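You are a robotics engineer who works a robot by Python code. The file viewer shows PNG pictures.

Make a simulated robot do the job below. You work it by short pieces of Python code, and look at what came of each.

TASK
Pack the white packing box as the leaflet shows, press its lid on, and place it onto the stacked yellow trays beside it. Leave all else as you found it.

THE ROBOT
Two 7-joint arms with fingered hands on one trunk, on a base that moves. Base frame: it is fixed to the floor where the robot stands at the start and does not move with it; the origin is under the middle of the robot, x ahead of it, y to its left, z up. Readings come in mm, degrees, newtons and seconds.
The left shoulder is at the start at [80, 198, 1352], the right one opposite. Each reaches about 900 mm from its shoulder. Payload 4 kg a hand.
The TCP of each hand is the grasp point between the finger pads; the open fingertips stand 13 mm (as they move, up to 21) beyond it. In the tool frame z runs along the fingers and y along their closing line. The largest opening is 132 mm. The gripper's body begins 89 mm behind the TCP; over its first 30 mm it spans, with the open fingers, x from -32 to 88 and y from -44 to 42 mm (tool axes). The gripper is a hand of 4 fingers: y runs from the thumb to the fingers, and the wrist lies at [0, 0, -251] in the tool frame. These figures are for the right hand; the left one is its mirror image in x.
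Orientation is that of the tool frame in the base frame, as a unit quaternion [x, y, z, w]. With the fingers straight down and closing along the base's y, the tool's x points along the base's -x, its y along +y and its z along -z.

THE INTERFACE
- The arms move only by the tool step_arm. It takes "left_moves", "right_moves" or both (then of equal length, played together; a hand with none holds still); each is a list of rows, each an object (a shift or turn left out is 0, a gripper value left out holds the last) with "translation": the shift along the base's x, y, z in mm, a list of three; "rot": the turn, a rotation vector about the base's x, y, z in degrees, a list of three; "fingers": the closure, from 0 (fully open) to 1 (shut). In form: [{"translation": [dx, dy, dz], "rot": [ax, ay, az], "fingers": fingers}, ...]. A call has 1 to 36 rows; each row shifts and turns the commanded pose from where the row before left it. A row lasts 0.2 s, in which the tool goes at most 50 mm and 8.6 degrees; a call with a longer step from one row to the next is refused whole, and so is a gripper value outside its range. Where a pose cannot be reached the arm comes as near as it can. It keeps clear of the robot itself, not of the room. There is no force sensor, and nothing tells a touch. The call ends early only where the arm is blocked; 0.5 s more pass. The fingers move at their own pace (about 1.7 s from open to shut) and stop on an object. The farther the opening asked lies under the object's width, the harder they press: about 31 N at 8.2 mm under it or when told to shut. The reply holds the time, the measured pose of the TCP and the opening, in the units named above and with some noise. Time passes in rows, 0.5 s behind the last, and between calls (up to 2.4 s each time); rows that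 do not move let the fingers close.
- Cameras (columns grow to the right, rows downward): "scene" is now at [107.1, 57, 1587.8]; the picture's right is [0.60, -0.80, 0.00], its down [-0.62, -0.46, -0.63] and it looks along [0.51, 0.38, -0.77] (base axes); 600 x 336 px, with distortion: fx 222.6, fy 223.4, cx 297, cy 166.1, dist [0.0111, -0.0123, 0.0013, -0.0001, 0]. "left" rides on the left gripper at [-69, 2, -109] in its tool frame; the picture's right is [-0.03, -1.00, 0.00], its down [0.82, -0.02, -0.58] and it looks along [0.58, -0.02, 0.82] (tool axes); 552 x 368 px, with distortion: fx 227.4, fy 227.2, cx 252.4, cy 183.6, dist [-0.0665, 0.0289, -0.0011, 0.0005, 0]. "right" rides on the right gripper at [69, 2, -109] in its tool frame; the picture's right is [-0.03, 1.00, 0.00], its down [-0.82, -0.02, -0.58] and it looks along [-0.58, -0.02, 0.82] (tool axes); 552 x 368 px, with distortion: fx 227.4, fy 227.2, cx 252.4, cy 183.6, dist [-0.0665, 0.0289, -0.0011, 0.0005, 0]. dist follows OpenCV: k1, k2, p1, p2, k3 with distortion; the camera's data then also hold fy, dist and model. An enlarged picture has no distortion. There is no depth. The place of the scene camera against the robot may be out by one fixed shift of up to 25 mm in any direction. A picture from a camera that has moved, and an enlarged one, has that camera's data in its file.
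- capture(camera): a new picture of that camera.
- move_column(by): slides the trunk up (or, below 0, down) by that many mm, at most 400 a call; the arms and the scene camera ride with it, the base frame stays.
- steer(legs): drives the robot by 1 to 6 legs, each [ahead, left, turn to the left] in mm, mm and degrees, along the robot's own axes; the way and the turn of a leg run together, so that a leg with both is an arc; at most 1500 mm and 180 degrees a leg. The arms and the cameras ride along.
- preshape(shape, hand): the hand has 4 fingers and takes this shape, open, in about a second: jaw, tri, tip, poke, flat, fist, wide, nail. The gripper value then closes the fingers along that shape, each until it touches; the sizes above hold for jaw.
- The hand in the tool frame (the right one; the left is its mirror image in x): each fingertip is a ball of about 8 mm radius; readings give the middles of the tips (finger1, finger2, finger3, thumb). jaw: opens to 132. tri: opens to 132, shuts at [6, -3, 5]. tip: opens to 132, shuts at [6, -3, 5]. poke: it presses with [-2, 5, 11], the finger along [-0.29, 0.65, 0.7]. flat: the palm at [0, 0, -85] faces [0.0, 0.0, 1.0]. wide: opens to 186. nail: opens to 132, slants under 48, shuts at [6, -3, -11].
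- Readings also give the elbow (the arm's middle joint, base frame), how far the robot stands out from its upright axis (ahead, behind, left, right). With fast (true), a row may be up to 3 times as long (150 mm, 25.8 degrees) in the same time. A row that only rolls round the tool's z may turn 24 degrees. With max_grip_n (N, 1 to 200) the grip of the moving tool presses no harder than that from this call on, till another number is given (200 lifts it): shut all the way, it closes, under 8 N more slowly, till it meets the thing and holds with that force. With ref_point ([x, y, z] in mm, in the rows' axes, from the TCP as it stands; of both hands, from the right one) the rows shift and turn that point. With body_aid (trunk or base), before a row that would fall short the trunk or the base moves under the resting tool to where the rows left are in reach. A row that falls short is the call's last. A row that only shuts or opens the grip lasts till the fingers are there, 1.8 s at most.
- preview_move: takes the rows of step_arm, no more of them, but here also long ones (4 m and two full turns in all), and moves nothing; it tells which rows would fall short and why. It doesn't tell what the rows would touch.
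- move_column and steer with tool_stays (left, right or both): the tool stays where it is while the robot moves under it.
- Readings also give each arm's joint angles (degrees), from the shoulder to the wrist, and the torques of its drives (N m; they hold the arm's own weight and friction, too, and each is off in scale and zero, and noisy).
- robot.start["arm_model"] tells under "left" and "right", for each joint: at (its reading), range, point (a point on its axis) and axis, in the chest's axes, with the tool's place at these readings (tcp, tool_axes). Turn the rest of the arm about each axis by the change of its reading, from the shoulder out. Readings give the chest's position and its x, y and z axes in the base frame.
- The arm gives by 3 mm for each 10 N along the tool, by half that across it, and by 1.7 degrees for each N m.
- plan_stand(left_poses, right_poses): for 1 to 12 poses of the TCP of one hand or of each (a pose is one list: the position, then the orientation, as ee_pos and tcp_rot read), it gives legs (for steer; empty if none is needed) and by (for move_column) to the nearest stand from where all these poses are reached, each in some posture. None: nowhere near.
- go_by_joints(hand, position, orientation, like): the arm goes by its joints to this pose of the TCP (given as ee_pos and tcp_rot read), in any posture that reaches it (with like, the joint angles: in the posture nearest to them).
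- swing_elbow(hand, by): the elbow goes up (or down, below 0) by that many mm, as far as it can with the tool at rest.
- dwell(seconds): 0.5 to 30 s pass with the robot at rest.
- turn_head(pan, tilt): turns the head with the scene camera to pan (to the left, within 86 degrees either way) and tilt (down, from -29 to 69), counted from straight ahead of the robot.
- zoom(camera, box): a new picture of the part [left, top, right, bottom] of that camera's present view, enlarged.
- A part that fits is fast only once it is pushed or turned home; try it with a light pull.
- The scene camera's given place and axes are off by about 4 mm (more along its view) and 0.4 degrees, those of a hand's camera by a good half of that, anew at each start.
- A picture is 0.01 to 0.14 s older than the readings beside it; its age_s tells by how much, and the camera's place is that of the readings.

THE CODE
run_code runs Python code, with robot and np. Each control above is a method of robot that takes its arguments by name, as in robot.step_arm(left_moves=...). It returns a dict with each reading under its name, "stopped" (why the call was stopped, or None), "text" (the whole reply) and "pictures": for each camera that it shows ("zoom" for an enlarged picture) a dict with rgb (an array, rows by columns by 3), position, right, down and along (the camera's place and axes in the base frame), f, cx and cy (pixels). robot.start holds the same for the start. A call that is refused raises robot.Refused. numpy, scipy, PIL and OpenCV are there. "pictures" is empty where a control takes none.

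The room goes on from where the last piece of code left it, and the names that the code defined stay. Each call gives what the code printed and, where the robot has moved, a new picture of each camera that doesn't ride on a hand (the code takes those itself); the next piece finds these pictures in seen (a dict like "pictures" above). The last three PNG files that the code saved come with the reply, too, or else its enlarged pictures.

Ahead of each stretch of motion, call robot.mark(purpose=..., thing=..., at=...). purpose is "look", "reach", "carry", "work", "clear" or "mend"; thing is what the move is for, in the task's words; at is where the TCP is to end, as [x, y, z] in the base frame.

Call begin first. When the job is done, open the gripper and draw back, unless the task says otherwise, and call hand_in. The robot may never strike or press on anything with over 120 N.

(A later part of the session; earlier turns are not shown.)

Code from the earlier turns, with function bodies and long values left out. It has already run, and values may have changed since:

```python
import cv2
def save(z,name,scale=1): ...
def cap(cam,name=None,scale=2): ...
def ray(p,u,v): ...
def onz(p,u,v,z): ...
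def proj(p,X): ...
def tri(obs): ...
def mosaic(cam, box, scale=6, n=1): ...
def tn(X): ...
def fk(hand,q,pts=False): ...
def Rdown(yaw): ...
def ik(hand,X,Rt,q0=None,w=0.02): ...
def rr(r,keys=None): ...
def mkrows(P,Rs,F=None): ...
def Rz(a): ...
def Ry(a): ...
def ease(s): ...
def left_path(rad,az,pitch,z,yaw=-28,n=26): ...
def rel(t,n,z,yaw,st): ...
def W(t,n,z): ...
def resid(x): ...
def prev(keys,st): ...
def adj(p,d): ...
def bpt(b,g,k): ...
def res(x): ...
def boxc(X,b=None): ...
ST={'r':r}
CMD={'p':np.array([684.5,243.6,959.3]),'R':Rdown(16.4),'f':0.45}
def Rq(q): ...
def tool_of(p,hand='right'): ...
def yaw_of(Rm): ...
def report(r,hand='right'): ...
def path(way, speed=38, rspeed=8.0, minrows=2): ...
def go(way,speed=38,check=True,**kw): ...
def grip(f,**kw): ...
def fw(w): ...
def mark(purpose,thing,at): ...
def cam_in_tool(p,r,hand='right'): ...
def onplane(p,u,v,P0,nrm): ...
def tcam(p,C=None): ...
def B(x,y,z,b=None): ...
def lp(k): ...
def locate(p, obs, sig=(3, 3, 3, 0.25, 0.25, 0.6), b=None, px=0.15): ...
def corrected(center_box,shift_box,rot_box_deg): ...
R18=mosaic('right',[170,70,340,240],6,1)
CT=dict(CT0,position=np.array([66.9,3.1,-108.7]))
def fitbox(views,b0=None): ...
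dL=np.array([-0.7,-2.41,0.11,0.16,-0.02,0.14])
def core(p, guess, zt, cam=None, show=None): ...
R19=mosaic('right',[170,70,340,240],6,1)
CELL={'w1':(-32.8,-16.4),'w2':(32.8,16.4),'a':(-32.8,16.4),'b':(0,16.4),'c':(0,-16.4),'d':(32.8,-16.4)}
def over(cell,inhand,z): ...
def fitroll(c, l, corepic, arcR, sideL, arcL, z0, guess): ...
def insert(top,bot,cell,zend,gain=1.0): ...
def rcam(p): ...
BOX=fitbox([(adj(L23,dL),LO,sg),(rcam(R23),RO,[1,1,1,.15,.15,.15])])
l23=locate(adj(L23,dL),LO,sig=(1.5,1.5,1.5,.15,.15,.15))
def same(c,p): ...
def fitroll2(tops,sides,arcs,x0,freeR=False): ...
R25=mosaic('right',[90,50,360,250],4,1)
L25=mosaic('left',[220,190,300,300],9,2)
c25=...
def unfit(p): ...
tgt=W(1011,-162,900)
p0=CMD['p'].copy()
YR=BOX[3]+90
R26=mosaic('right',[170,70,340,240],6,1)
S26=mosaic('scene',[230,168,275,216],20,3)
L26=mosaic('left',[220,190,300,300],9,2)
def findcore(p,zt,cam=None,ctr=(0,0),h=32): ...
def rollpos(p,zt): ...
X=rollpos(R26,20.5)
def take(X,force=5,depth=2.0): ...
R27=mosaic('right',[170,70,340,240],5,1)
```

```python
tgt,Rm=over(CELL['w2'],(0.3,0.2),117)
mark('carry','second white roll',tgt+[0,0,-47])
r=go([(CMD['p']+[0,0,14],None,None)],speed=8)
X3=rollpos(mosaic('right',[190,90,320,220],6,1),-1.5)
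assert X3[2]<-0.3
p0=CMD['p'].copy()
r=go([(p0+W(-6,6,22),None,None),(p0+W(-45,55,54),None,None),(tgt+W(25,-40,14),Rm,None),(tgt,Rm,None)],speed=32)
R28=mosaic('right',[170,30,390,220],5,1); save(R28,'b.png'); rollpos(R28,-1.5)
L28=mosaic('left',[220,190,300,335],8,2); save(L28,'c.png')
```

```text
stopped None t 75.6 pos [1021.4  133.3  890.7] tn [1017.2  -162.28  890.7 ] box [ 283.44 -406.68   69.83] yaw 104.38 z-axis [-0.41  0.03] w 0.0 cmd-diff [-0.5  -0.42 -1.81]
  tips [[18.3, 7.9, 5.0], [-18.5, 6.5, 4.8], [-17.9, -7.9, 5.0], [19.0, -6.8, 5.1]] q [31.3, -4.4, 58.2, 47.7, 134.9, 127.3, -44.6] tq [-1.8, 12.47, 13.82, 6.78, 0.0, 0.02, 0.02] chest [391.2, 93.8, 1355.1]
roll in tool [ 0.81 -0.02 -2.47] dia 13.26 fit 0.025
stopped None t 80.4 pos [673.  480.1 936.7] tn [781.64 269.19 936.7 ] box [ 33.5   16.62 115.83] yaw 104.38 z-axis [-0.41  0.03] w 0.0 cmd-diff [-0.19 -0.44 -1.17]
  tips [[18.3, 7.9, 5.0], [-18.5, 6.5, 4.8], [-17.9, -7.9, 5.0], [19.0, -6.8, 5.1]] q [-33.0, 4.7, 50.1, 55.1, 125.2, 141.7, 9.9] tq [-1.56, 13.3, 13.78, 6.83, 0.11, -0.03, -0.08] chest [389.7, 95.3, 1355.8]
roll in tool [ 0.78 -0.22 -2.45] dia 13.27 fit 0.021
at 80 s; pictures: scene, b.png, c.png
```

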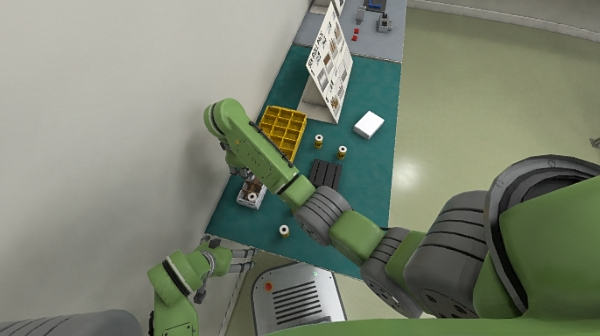

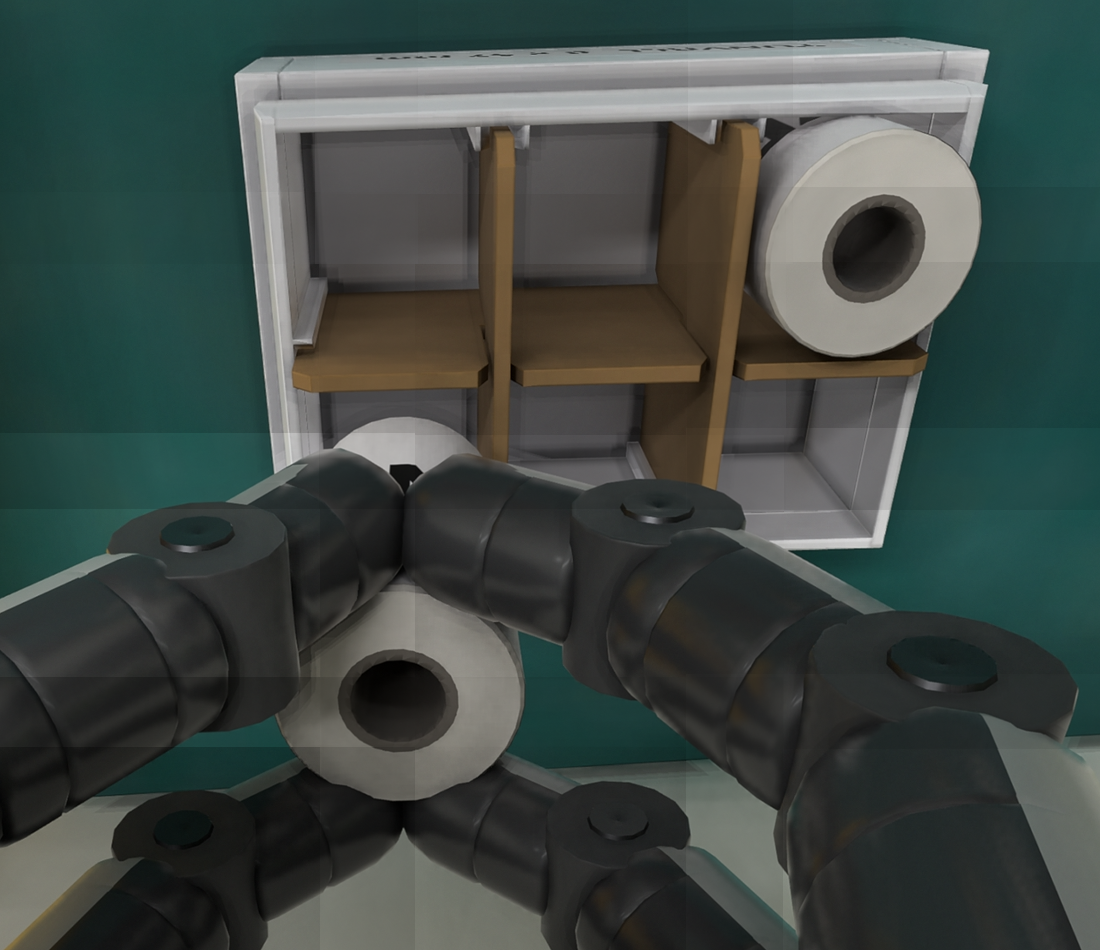

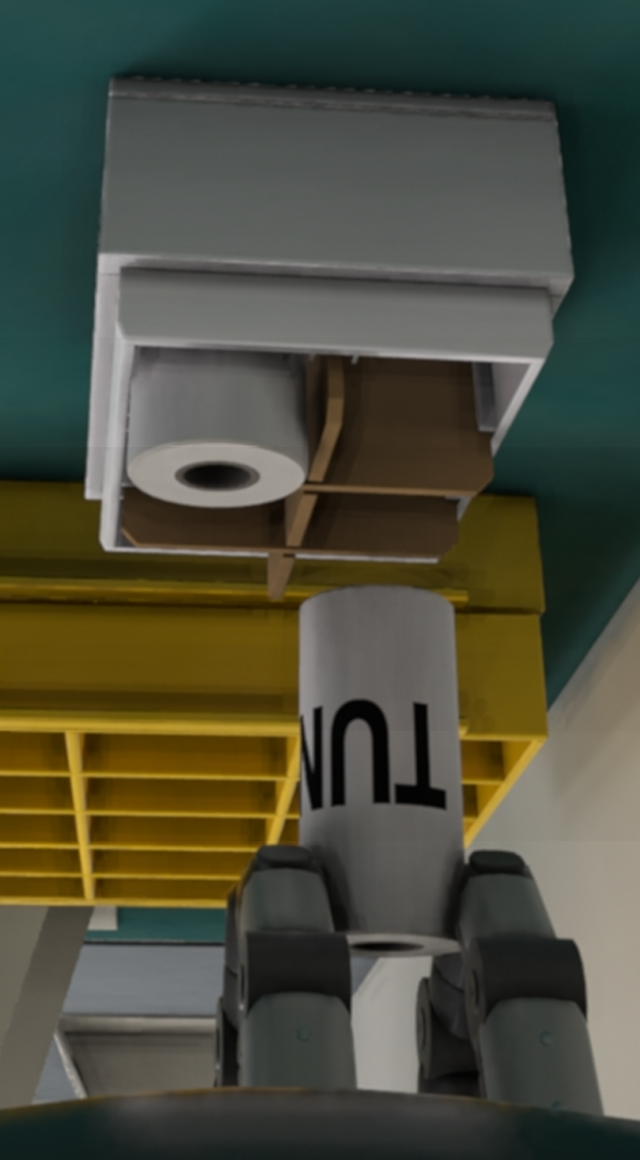

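```python
def both(Rp,RO,Lp,LO,refit=True):
    global BOX
    c=locate(rcam(Rp),RO,sig=(1.5,1.5,1.5,.25,.25,.25)); l=locate(adj(Lp,dL),LO,sig=(1.5,1.5,1.5,.15,.15,.2)); return c,l
LK=[('bo',-1,-1),('bo',-1,1),('sh',-1,-1),('sh',-1,1),('in',-1,-1),('in',-1,1),('sh',1,-1),('in',1,-1)]
def lo(*uv): return [(k,u,v) for k,(u,v) in zip(LK,uv)]
LO28=lo((111,77),(554,101),(99,253),(575,278),(135,346),(529,361),(83,498),(117,547))
c,l=both(R28,[(('sh',1,-1),234,74),(('sh',-1,-1),990,50),(('bo',1,-1),262,57),(('bo',-1,-1),906,38),(('in',1,-1),275,132),(('in',-1,1),873,538)],L28,LO28)
top,bot=fitroll2([(c,398,700),(l,387,946)],[(l,299,615),(l,455,620),(l,303,840),(l,464,850)],[(c,343,440),(c,405,417),(c,465,440),(l,377,587)],np.array([33,16,118.]),True)
print('div tops',[onz(c,u,v,54.3) for u,v in [(505,170),(503,300),(502,420),(400,380),(610,376),(830,370),(746,170),(716,420)]], 'w1',tri([(c,873,248),(l,216,475)]))
```

```text
cam adj [-1.07 -0.35  0.07 -0.18 -0.28  0.07] max resid mm 0.42
cam adj [-0.6   1.49 -0.82  0.03 -0.01  0.1 ] max resid mm 0.47
top [ 31.9   17.66 116.89] bottom [31.47 18.04 59.9 ] tilt [ 0.43 -0.39] R 14.151512503595319 resid [ 0.05 -0.56  0.06  0.02 -0.04  0.64  0.44 -0.15  0.07  0.   -0.57  0.48  0.41 -0.15 -0.08]
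div tops [array([ 16.5 , -27.21,  54.3 ]), array([ 16.43, -10.61,  54.3 ]), array([16.22,  6.66, 54.3 ]), array([31.5 ,  0.28, 54.3 ]), array([ 0.33,  0.51, 54.3 ]), array([-32.17,   0.49,  54.3 ]), array([-15.93, -26.37,  54.3 ]), array([-16.25,   7.52,  54.3 ])] w1 (array([-32.93, -17.33,  59.98]), [0.0, 0.0])
at 80 s; pictures: none, as the robot has not moved
```

```python
def tomouth(top,bot,aim,z=56.0,tiltmin=0.6):
    a=top-bot; a/=np.linalg.norm(a); rot=np.array([np.degrees(a[1]),-np.degrees(a[0]),0])
    if np.linalg.norm(rot)<tiltmin: rot*=0
    p,Rm=corrected(bot,(aim[0]-bot[0],aim[1]-bot[1],z-bot[2]),rot)
    return go([(p,Rm,None)],minrows=3)
r=tomouth(top,bot,(33.2,17.1))
R29=mosaic('right',[170,30,390,220],5,1); save(R29,'b.png')
L29=mosaic('left',[220,190,300,335],8,2); save(L29,'c.png')
```

```text
stopped None t 81.4 pos [674.2 479.5 933.8] tn [782.62 268.27 933.8 ] box [ 34.51  15.74 112.93] yaw 104.38 z-axis [-0.48 -0.06] w 0.0 cmd-diff [-0.91 -0.56 -0.17]
  tips [[18.3, 7.9, 5.0], [-18.5, 6.5, 4.8], [-17.9, -7.9, 5.0], [19.0, -6.8, 5.1]] q [-32.7, 4.8, 49.3, 55.4, 125.8, 140.9, 10.2] tq [-1.3, 12.95, 13.58, 7.42, 0.06, -0.06, -0.02] chest [389.8, 95.2, 1355.8]
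at 81 s; pictures: scene, b.png, c.png
```

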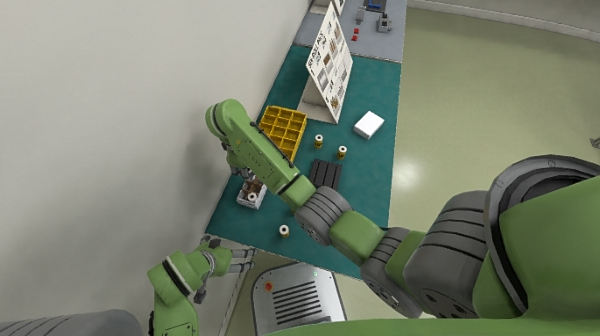

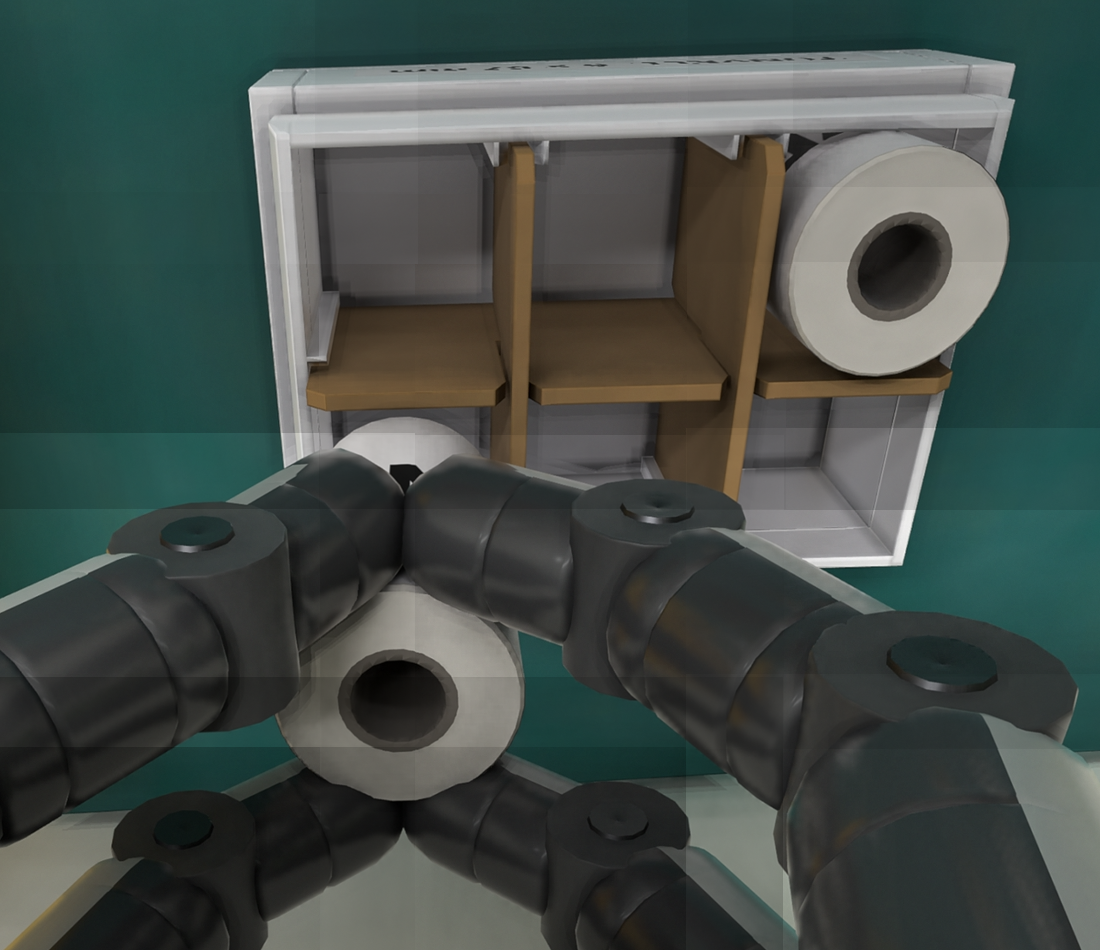

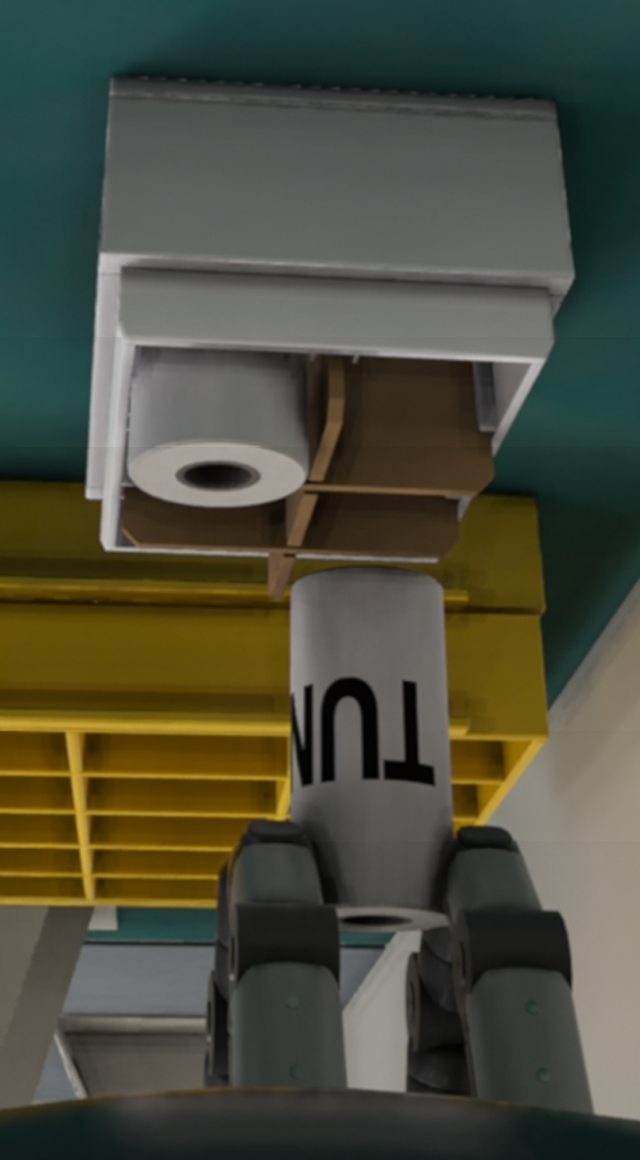

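```python
c,l=both(R29,[(('sh',1,-1),248,89),(('sh',-1,-1),1016,64),(('bo',1,-1),275,70),(('bo',-1,-1),925,49),(('in',1,-1),289,149),(('in',-1,1),892,556)],L29,LO28)
top,bot=fitroll2([(c,398,700),(l,376,920)],[(l,290,597),(l,444,602),(l,292,815),(l,453,825)],[(c,343,440),(c,405,417),(c,465,440),(l,367,568)],np.array([33,16,114.]),True)
def lower(bot,aim1,aim2,zend):
    # foot: aim1 at the dividers' top, aim2 at the rim, then straight down until the TCP is at zend
    Rb=Rz(BOX[3]); p0=CMD['p']; f=lambda a,z: p0+Rb@np.array([a[0]-bot[0],a[1]-bot[1],z-bot[2]])
    aim1=np.array(aim1);aim2=np.array(aim2)
    P=[p0,f(aim1,min(bot[2]-0.3,55.6)),f(aim1,53),f((aim1+aim2)/2,50),f(aim2,47),f(aim2,44),f(aim2,40)]
    pe=P[-1].copy(); pe[2]=BOX[2]+zend; n=int(np.ceil((P[-1][2]-pe[2])/8)); P+=[P[-1]+(pe-P[-1])*k for k in np.linspace(0,1,n+1)[1:]]
    r=robot.step_arm(right_moves=mkrows(P,[np.eye(3)]*len(P))); CMD['p']=pe; ST['r']=r; report(r); return r
if abs(bot[0]-33.2)<1.2 and abs(bot[1]-17.1)<1.2:
    r=lower(bot,(33.2,17.0),(32.5,16.2),68.5)
    R30=mosaic('right',[170,30,440,240],4,1); save(R30,'b.png'); rollpos(R30,-2.4)
    L30=mosaic('left',[220,190,300,300],9,2); save(L30,'c.png')
```

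```text
cam adj [-0.4  -0.44  0.15 -0.15 -0.24  0.04] max resid mm 0.57
cam adj [-0.59  1.57 -0.9   0.02 -0.01  0.1 ] max resid mm 0.47
top [ 34.1   16.22 112.74] bottom [33.81 16.6  55.74] tilt [ 0.29 -0.38] R 14.223415558267991 resid [ 0.07 -0.65  0.07  0.02 -0.05  0.83  0.52 -0.18  0.11  0.07 -0.74  0.37  0.36 -0.01  0.03]
stopped None t 83.6 pos [672.8 479.  891.5] tn [781.14 268.19 891.5 ] box [33.03 15.61 70.63] yaw 104.38 z-axis [-0.41  0.03] w 0.0 cmd-diff [-1.14 -0.34  2.13]
  tips [[18.3, 7.9, 5.0], [-18.5, 6.5, 4.8], [-17.9, -7.9, 5.0], [19.0, -6.8, 5.1]] q [-32.9, 6.0, 41.2, 57.3, 132.2, 131.8, 16.8] tq [-1.68, 11.87, 12.44, 6.67, 0.14, -0.04, 0.02] chest [389.7, 95.1, 1355.8]
roll in tool [ 0.69 -0.17 -2.36] dia 13.27 fit 0.017
at 84 s; pictures: scene, b.png, c.png
```

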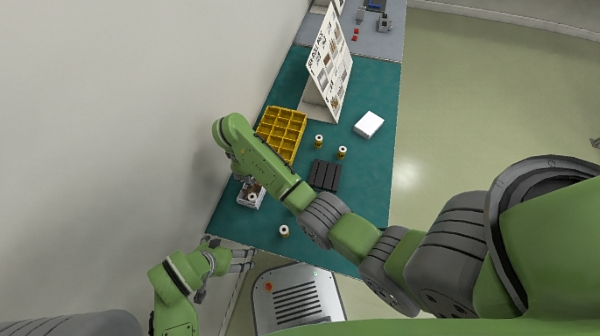

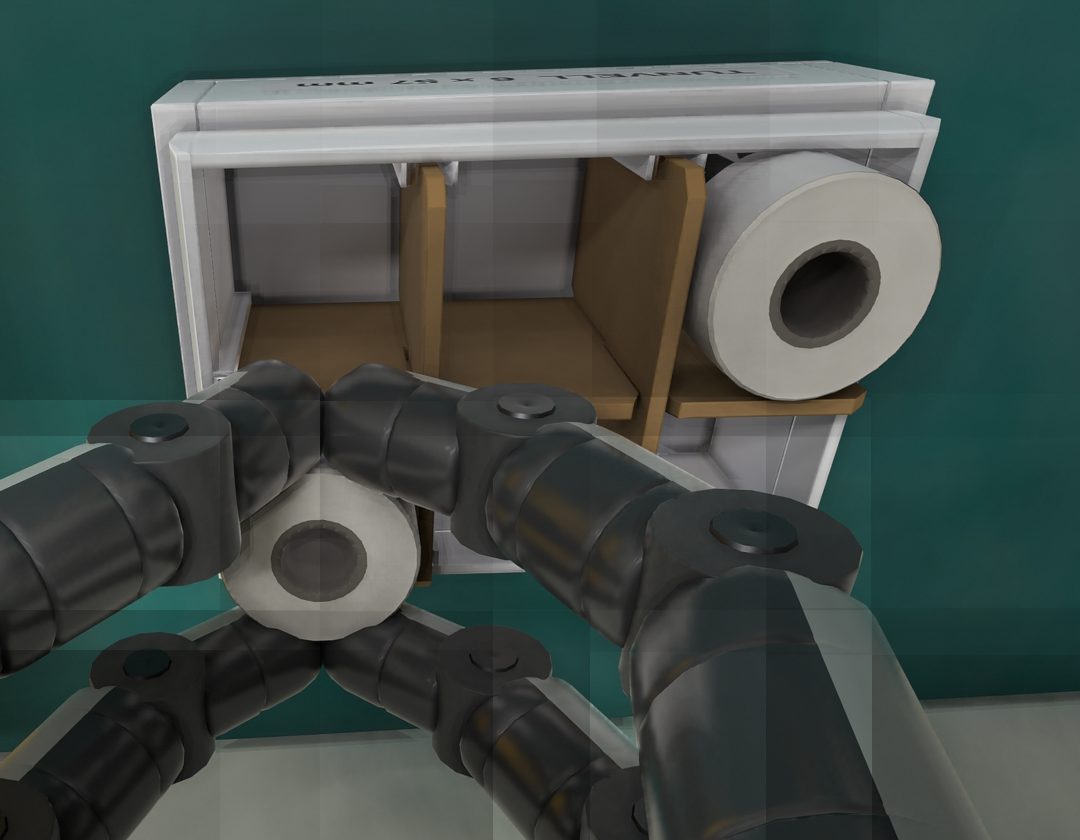

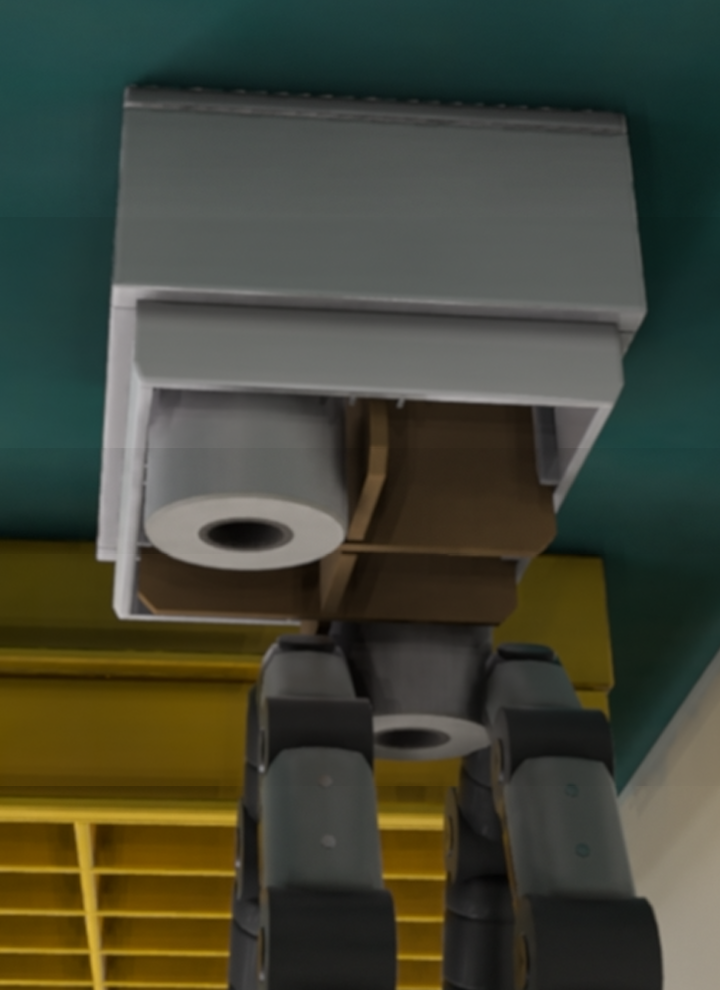

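```python
def release(thing,w=22):
    mark('clear',thing,CMD['p']+[0,0,25]); return grip(fw(w))
def fetch(t,n,thing,mid=None):
    tgt=W(t,n,900); mark('reach',thing,W(t,n,877.5)); p0=CMD['p'].copy(); d=tgt-p0; d[2]=0; u=d/np.linalg.norm(d)
    way=[(p0+[0,0,18],None,None),(np.r_[(p0+d*0.35)[:2],920],Rdown(BOX[3]+90),fw(40)),(np.r_[(tgt-u*22)[:2],915],None,None),(tgt,None,None)]
    go(way,speed=32)
    X=rollpos(mosaic('right',[170,70,340,240],6,1),20)
    X2=take(X,depth=2.5)
    assert np.hypot(*X2[:2])<1.8
    grip(1.0,max_grip_n=5)
    Rg=mosaic('right',[190,90,320,220],6,1); save(Rg,'a.png'); return rollpos(Rg,-2)
release('second white roll')
L31=mosaic('left',[220,190,300,300],9,2); save(L31,'c.png')
R31=mosaic('right',[170,30,440,240],4,1); save(R31,'b.png'); rollpos(R31,9)
```

```text
stopped None t 85.0 pos [673.3 478.6 891.3] tn [781.5  267.66 891.3 ] box [33.42 15.1  70.43] yaw 104.38 z-axis [-0.48 -0.06] w 23.0 cmd-diff [-0.64 -0.74  1.93]
  tips [[18.6, 18.8, 5.3], [-18.1, 19.3, 5.6], [-18.3, -19.1, 4.6], [17.7, -19.3, 5.6]] q [-32.8, 6.0, 41.2, 57.3, 132.2, 131.8, 16.7] tq [-1.89, 12.05, 12.8, 5.61, 0.12, 0.18, -0.03] chest [389.6, 94.9, 1355.8]
roll in tool [-0.72 -0.67  5.69] dia 13.27 fit 0.019
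at 86 s; pictures: scene, c.png, b.png
```

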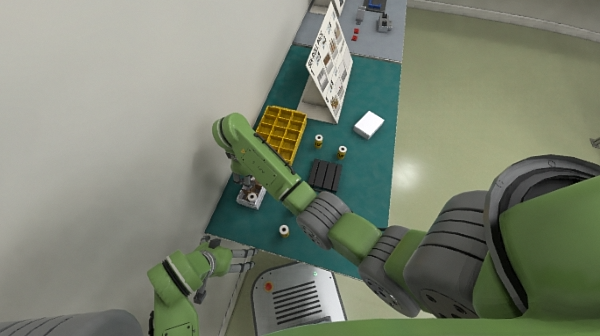

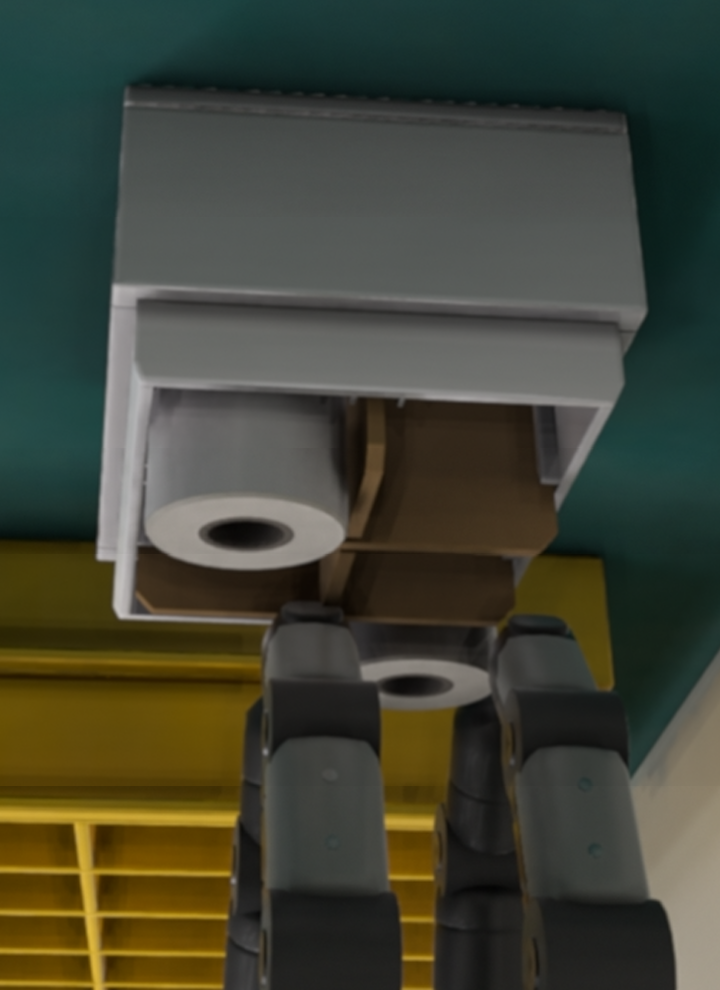

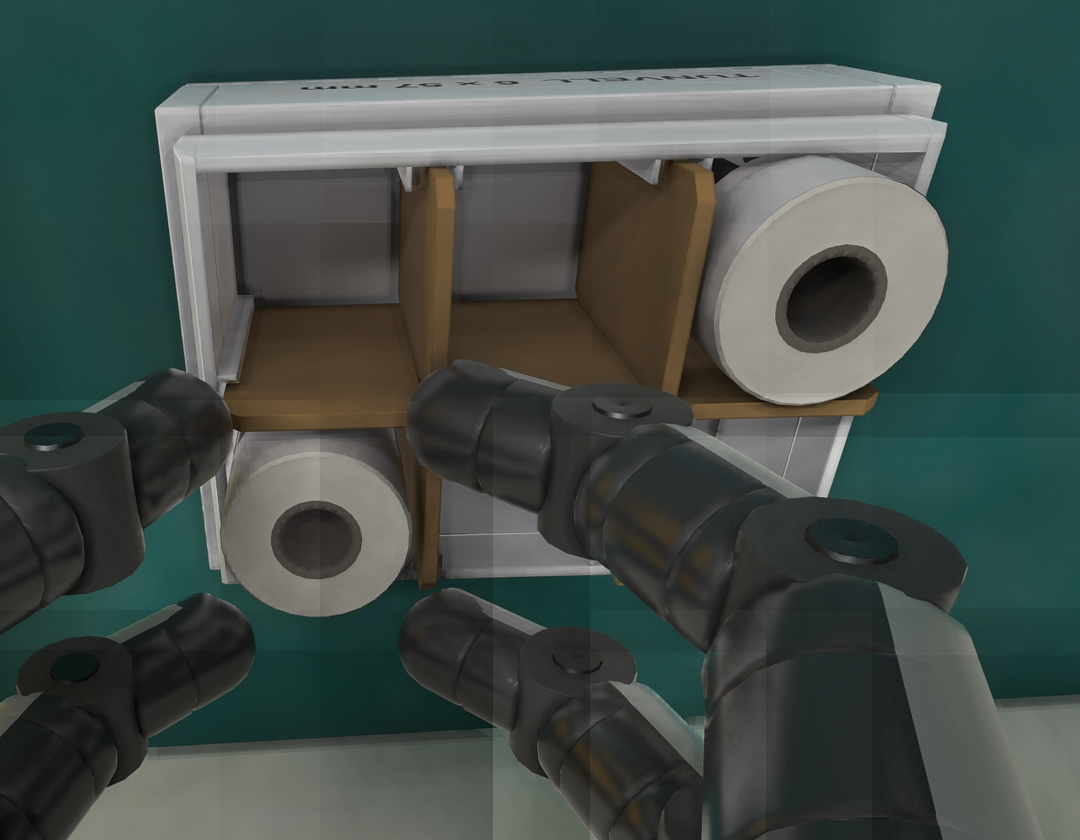

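```python
OFF=np.array([1.6,-1.0,0])
def carry(cell,X,thing,z=121):
    tgt,Rm=over(CELL[cell],X[:2],z); mark('carry',thing,tgt+[0,0,-46]); p0=CMD['p'].copy(); d=tgt-p0; d[2]=0; u=d/np.linalg.norm(d)
    go([(p0+[0,0,25],None,None),(p0+u*40+[0,0,68],None,None),(tgt-u*35+[0,0,8],Rm,None),(tgt,Rm,None)],speed=30)
def shots(x0):
    Rp=mosaic('right',[x0,30,x0+220,220],5,1); save(Rp,'b.png'); X=rollpos(Rp,-2.5)
    Lp=mosaic('left',[220,190,300,335],8,2); save(Lp,'c.png'); print('core px',proj(tcam(Rp),X)); return Rp,Lp,proj(tcam(Rp),X)[0]
X=fetch(725,90,'yellow roll')
carry('b',X,'yellow roll')
Rp,Lp,cpx=shots(140)
```

```text
stopped None t 88.3 pos [669.  292.2 901.1] tn [724.44  90.16 901.1 ] box [ -17.64 -164.22   80.23] yaw 104.38 z-axis [-0.41  0.03] w 40.2 cmd-diff [-0.58 -0.    1.1 ]
  tips [[17.9, 28.0, 5.2], [-17.8, 27.5, 5.2], [-17.8, -28.3, 5.2], [18.0, -27.4, 5.5]] q [-26.8, -39.7, 61.6, 87.7, 125.4, 141.3, 3.9] tq [-1.95, 4.33, 11.79, 6.74, 0.02, 0.08, -0.03] chest [390.0, 93.9, 1355.1]
roll in tool [ 0.7  -2.88 20.68] dia 13.27 fit 0.015
stopped None t 89.5 pos [671.5 291.7 878.5] tn [726.69  88.97 878.5 ] box [ -15.35 -165.34   57.63] yaw 104.38 z-axis [-0.41  0.03] w 40.2 cmd-diff [-0.91 -0.52  1.68]
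  tips [[17.9, 28.0, 5.2], [-17.8, 27.5, 5.2], [-17.8, -28.3, 5.2], [18.0, -27.4, 5.5]] q [-26.3, -37.4, 56.3, 88.1, 129.2, 136.2, 7.2] tq [-1.78, 3.57, 11.18, 7.26, 0.05, -0.05, 0.03] chest [390.1, 94.1, 1355.2]
roll in tool [-0.59 -0.73 -2.46] dia 13.27 fit 0.015
stopped None t 91.2 pos [671.4 291.6 878.7] tn [726.57  88.9  878.7 ] box [ -15.47 -165.41   57.83] yaw 104.38 z-axis [-0.41  0.03] w 3.3 cmd-diff [-1.01 -0.62  1.88]
  tips [[18.1, 8.8, 5.0], [-18.2, 8.3, 5.4], [-18.0, -9.3, 4.9], [18.6, -7.8, 5.2]] q [-26.3, -37.5, 56.3, 88.1, 129.2, 136.1, 7.2] tq [-1.71, 4.18, 11.29, 7.24, 0.13, -0.04, 0.03] chest [390.1, 94.1, 1355.1]
roll in tool [ 0.46  0.35 -2.62] dia 13.27 fit 0.017
stopped None t 94.1 pos [640.8 470.3 941. ] tn [747.98 268.94 941.  ] box [ -0.13  15.24 120.13] yaw 104.38 z-axis [-0.41  0.03] w 2.7 cmd-diff [-1.85 -1.12 -0.87]
  tips [[17.6, 7.7, 3.2], [-18.3, 7.3, 4.2], [-18.6, -7.8, 4.2], [18.8, -7.4, 4.4]] q [-36.6, 0.0, 54.8, 55.8, 124.0, 143.2, 12.2] tq [-1.41, 13.0, 13.78, 6.92, 0.12, -0.08, 0.04] chest [389.6, 95.6, 1353.7]
roll in tool [ 0.98 -0.14 -3.79] dia 13.27 fit 0.019
core px [[548.26 706.73]]
at 94 s; pictures: scene, a.png, b.png, c.png
```

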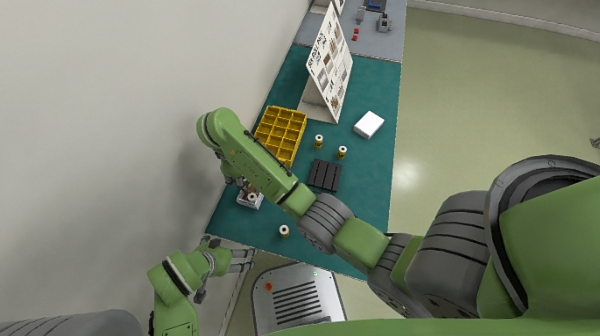

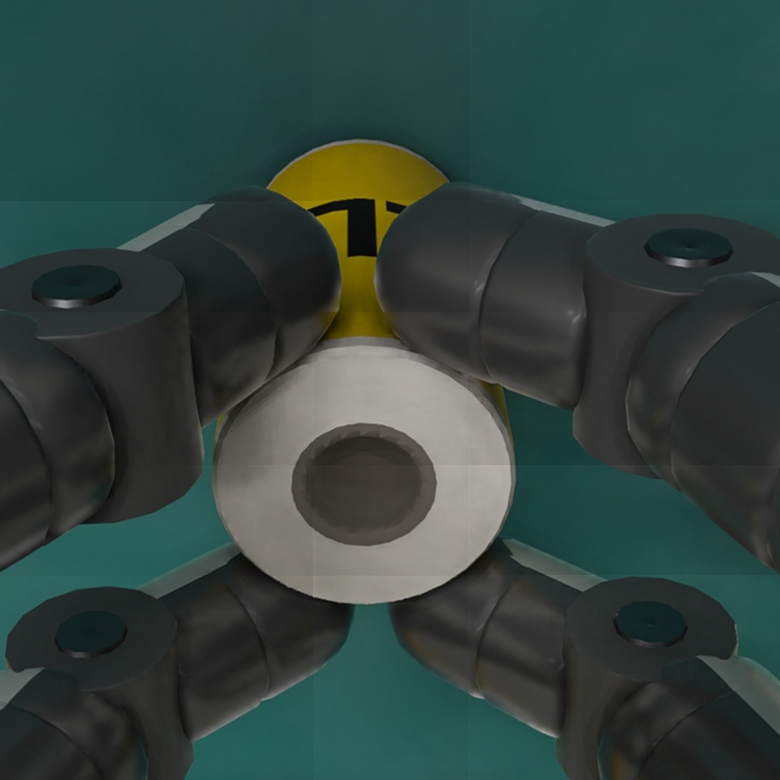

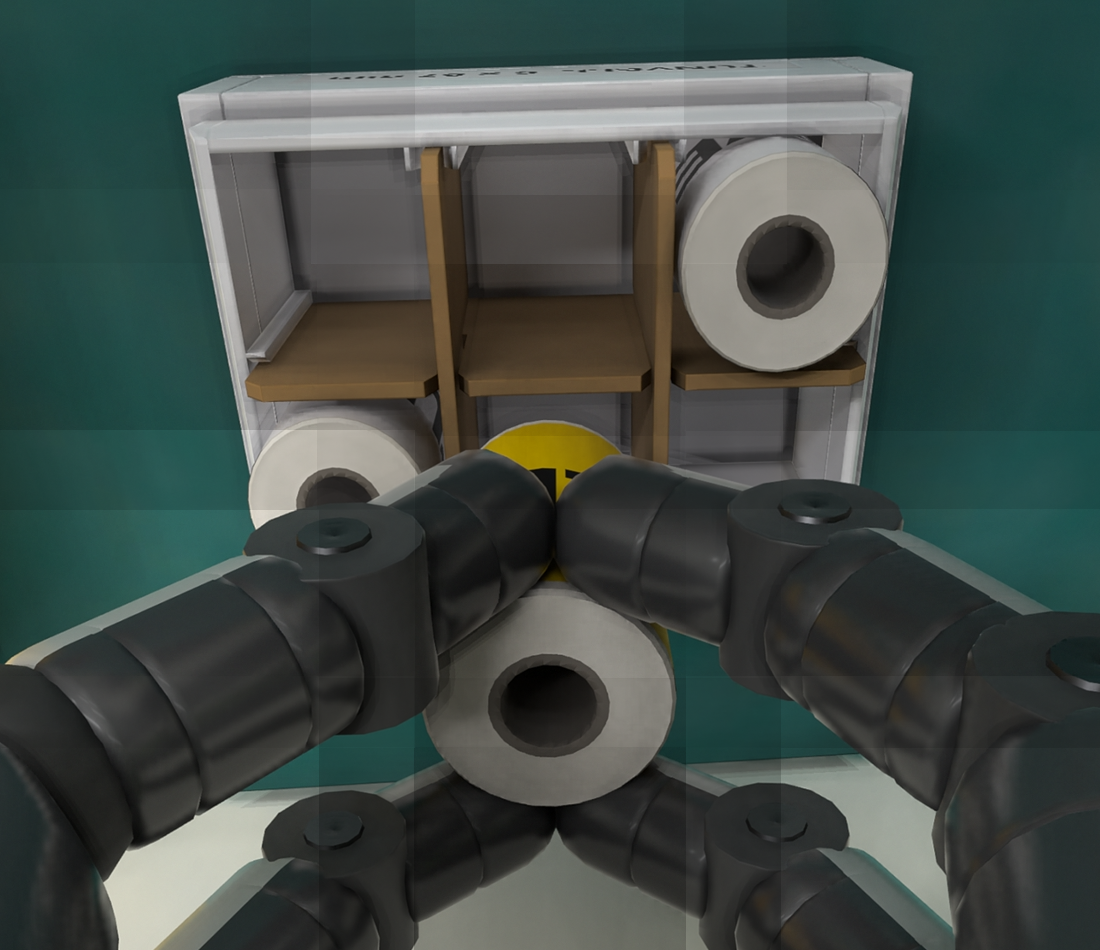

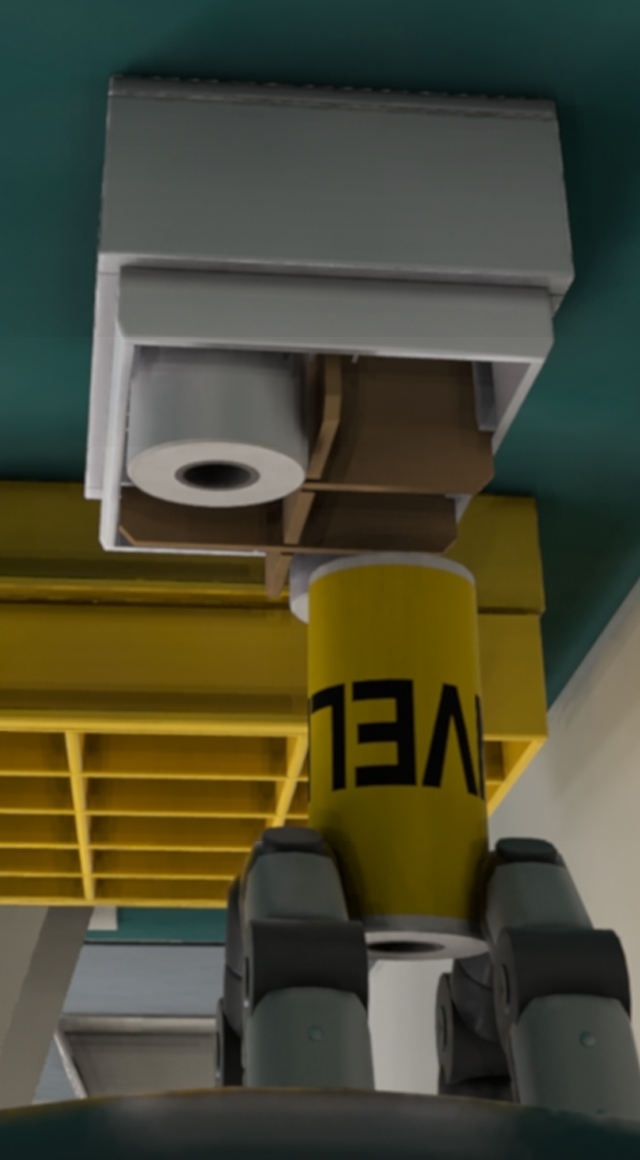

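```python
RK=[('sh',1,-1),('sh',-1,-1),('bo',1,-1),('bo',-1,-1),('in',1,-1),('in',-1,-1)]
def ro(*uv): return [(k,*p) for k,p in zip(RK,uv) if p is not None]
c,l=both(Rp,ro((178,96),(913,72),(230,76),(863,57),(209,153),(883,134)),Lp,lo((110,76),(554,100),(98,252),(575,277),(135,345),(529,361),(83,497),(117,547)))
top,bot=fitroll2([(c,*cpx),(l,406,946)],[(l,308,585),(l,476,590),(l,310,820),(l,488,835)],[(c,487,446),(c,551,420),(c,616,450),(l,392,553)],np.array([0,16,122.]),True)
print('div tops',[onz(c,u,v,54.3) for u,v in [(429,190),(450,440),(666,190),(661,430),(555,386),(340,392),(770,381)]])
```

```text
cam adj [-0.17 -0.68 -0.15 -0.1  -0.05  0.06] max resid mm 0.25
cam adj [-0.16  1.82 -0.97  0.01 -0.02  0.05] max resid mm 0.49
top [  0.75  15.51 121.05] bottom [ 0.96 15.91 64.05] tilt [-0.21 -0.4 ] R 14.122044659070003 resid [ 0.04 -0.67  0.01 -0.01  0.05  0.31  0.7  -0.34  0.15 -0.13 -0.42  0.37  0.29  0.26 -0.16]
div tops [array([ 16.08, -27.33,  54.3 ]), array([16.09,  7.74, 54.3 ]), array([-16.58, -26.46,  54.3 ]), array([-16.71,   7.07,  54.3 ]), array([-0.49, -0.13, 54.3 ]), array([32.15, -0.12, 54.3 ]), array([-33.02,   0.02,  54.3 ])]
at 94 s; pictures: none, as the robot has not moved
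```

```python
r=tomouth(top,bot,(0.0,16.7),z=56.3)
Rp,Lp,cpx=shots(140)
```

```text
stopped None t 95.1 pos [640.2 471.6 931.1] tn [747.78 270.35 931.1 ] box [ -0.38  16.65 110.23] yaw 104.38 z-axis [-0.48 -0.06] w 2.7 cmd-diff [-1.33 -0.35 -3.02]
  tips [[17.6, 7.7, 3.2], [-17.8, 7.3, 3.9], [-18.6, -7.8, 4.2], [18.8, -7.4, 4.4]] q [-36.6, 0.6, 52.9, 56.3, 125.3, 141.5, 13.6] tq [-2.33, 12.82, 13.64, 7.51, 0.13, -0.06, 0.02] chest [389.6, 95.4, 1353.7]
roll in tool [ 0.99 -0.14 -3.81] dia 13.27 fit 0.017
core px [[548.19 706.76]]
at 95 s; pictures: scene, b.png, c.png
```

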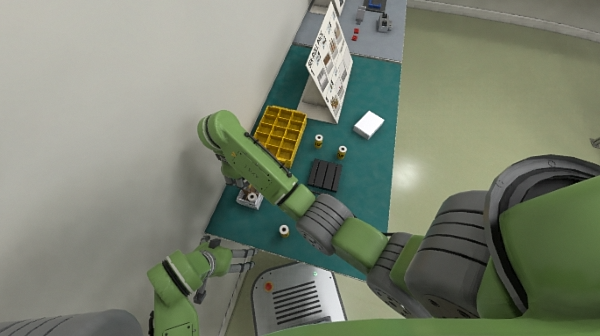

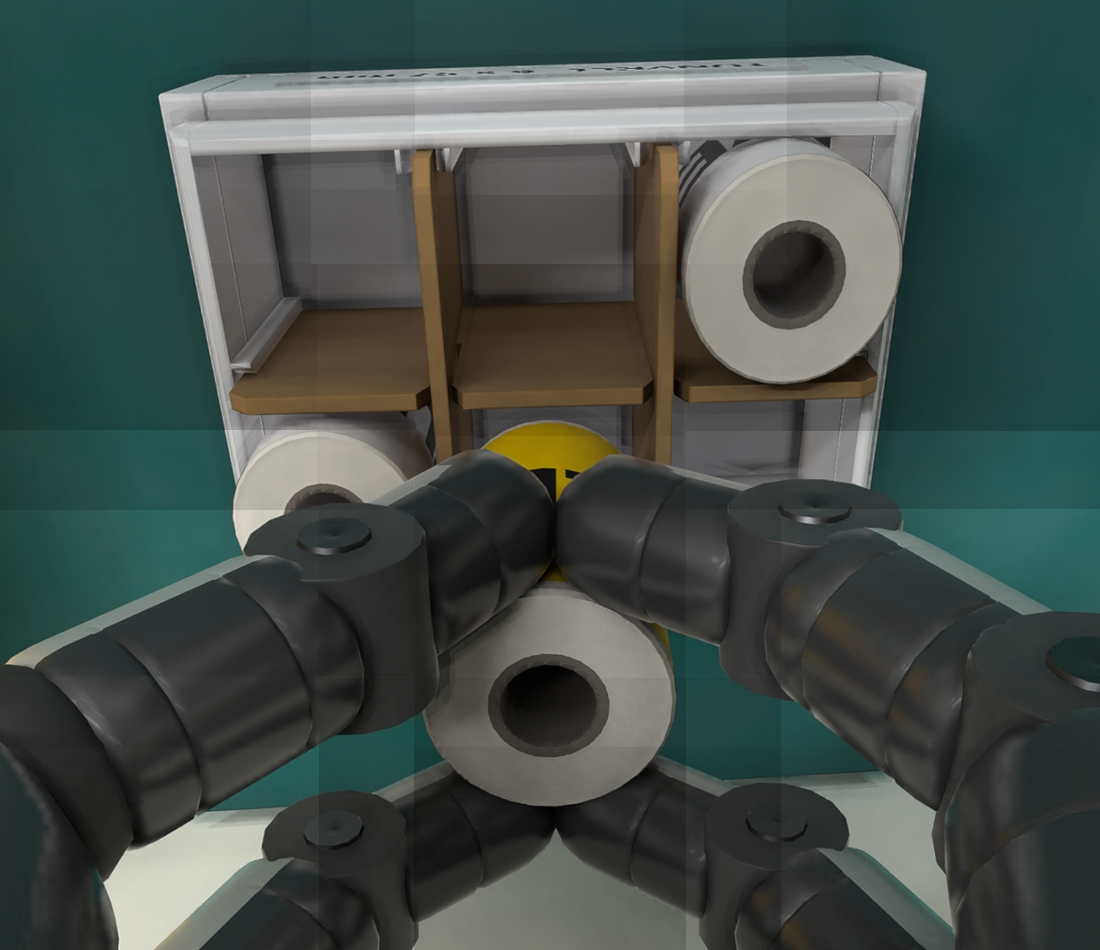

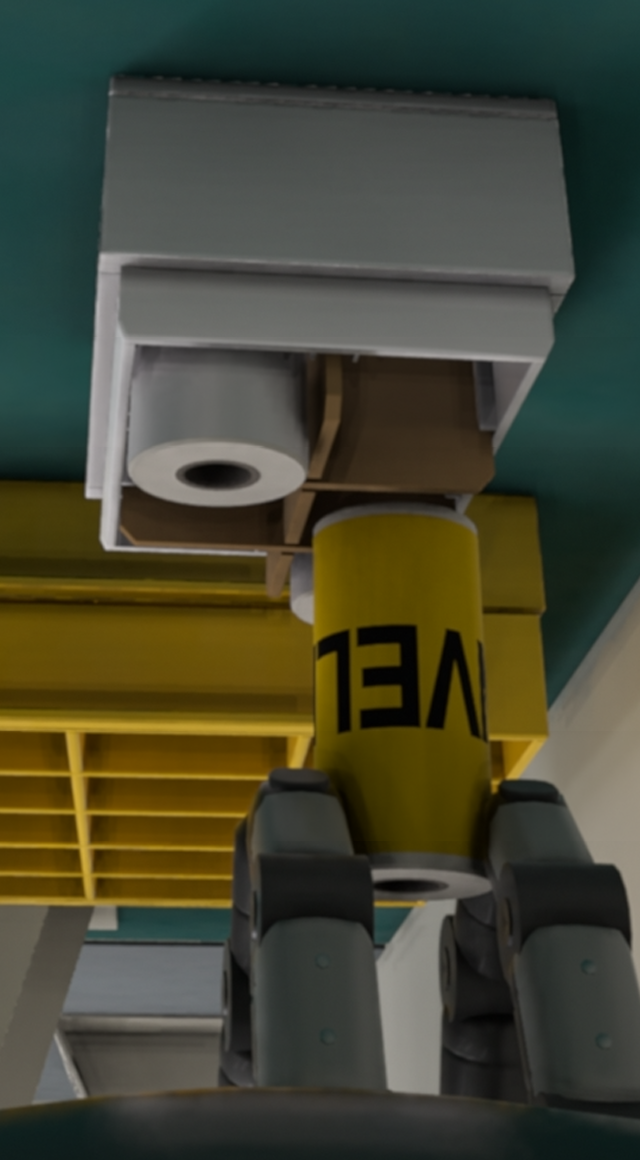

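```python
LOc=lo((110,76),(554,100),(98,252),(575,277),(135,345),(529,361),(83,497),(117,547))
c,l=both(Rp,ro((159,94),(927,71),(216,76),(874,56),(191,155),(896,135)),Lp,LOc)
top,bot=fitroll2([(c,*cpx),(l,410,885)],[(l,313,535),(l,477,540),(l,314,760),(l,491,780)],[(c,487,446),(c,551,420),(c,616,450),(l,395,503)],np.array([0,16,113.]),True)
def finish(bot,a1,a2,zend,thing,x0):
    assert abs(bot[0]-a1[0])<1.3 and abs(bot[1]-a1[1])<1.5
    z0=rollpos(mosaic('right',[190,90,320,220],6,1),-3)[2]
    lower(bot,a1,a2,zend)
    z1=rollpos(mosaic('right',[190,90,320,220],6,1),-3)[2]
    if abs(z1-z0)<3: release(thing,20)
    else: print('SLIPPED')
    Rq_=mosaic('right',[x0,30,x0+270,240],4,1); save(Rq_,'b.png'); rollpos(Rq_,10)
    save(mosaic('left',[220,190,300,300],9,2),'c.png')
finish(bot,(-0.2,16.8),(-0.2,16.1),73,'yellow roll',115)
```

```text
cam adj [-0.72  0.02 -0.34 -0.28 -0.11  0.14] max resid mm 0.13
cam adj [-0.14  1.89 -1.07  0.01 -0.03  0.05] max resid mm 0.49
top [  0.35  16.45 112.66] bottom [ 0.7  16.72 55.67] tilt [-0.35 -0.27] R 14.12565051843553 resid [ 0.04 -0.71  0.   -0.02  0.06  0.36  0.74 -0.35  0.18 -0.07 -0.51  0.2   0.19  0.41 -0.05]
roll in tool [ 1.04 -0.16 -3.83] dia 13.28 fit 0.013
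stopped None t 97.5 pos [639.8 469.6 894.5] tn [746.83 268.55 894.5 ] box [-1.27 14.82 73.63] yaw 104.38 z-axis [-0.48 -0.06] w 2.7 cmd-diff [-1.02 -1.53  0.63]
  tips [[17.6, 7.7, 3.2], [-17.8, 7.3, 3.9], [-18.6, -7.8, 4.2], [18.8, -7.4, 4.4]] q [-36.8, 1.8, 45.3, 58.3, 131.1, 133.4, 19.5] tq [-1.57, 12.05, 13.5, 7.09, 0.09, 0.01, -0.01] chest [389.6, 95.4, 1353.7]
roll in tool [ 1.04 -0.19 -3.84] dia 13.27 fit 0.016
stopped None t 98.5 pos [639.7 469.4 894.6] tn [746.67 268.39 894.6 ] box [-1.42 14.65 73.73] yaw 104.38 z-axis [-0.41  0.03] w 20.6 cmd-diff [-1.12 -1.73  0.73]
  tips [[18.0, 17.8, 4.7], [-18.9, 17.9, 4.8], [-18.1, -17.7, 4.8], [18.0, -18.3, 5.3]] q [-36.8, 1.8, 45.4, 58.3, 131.1, 133.4, 19.5] tq [-1.75, 12.44, 13.42, 6.69, 0.08, -0.02, 0.0] chest [389.6, 95.4, 1353.7]
roll in tool [ 1.15 -2.08 10.38] dia 13.27 fit 0.015
at 99 s; pictures: scene, b.png, c.png
```

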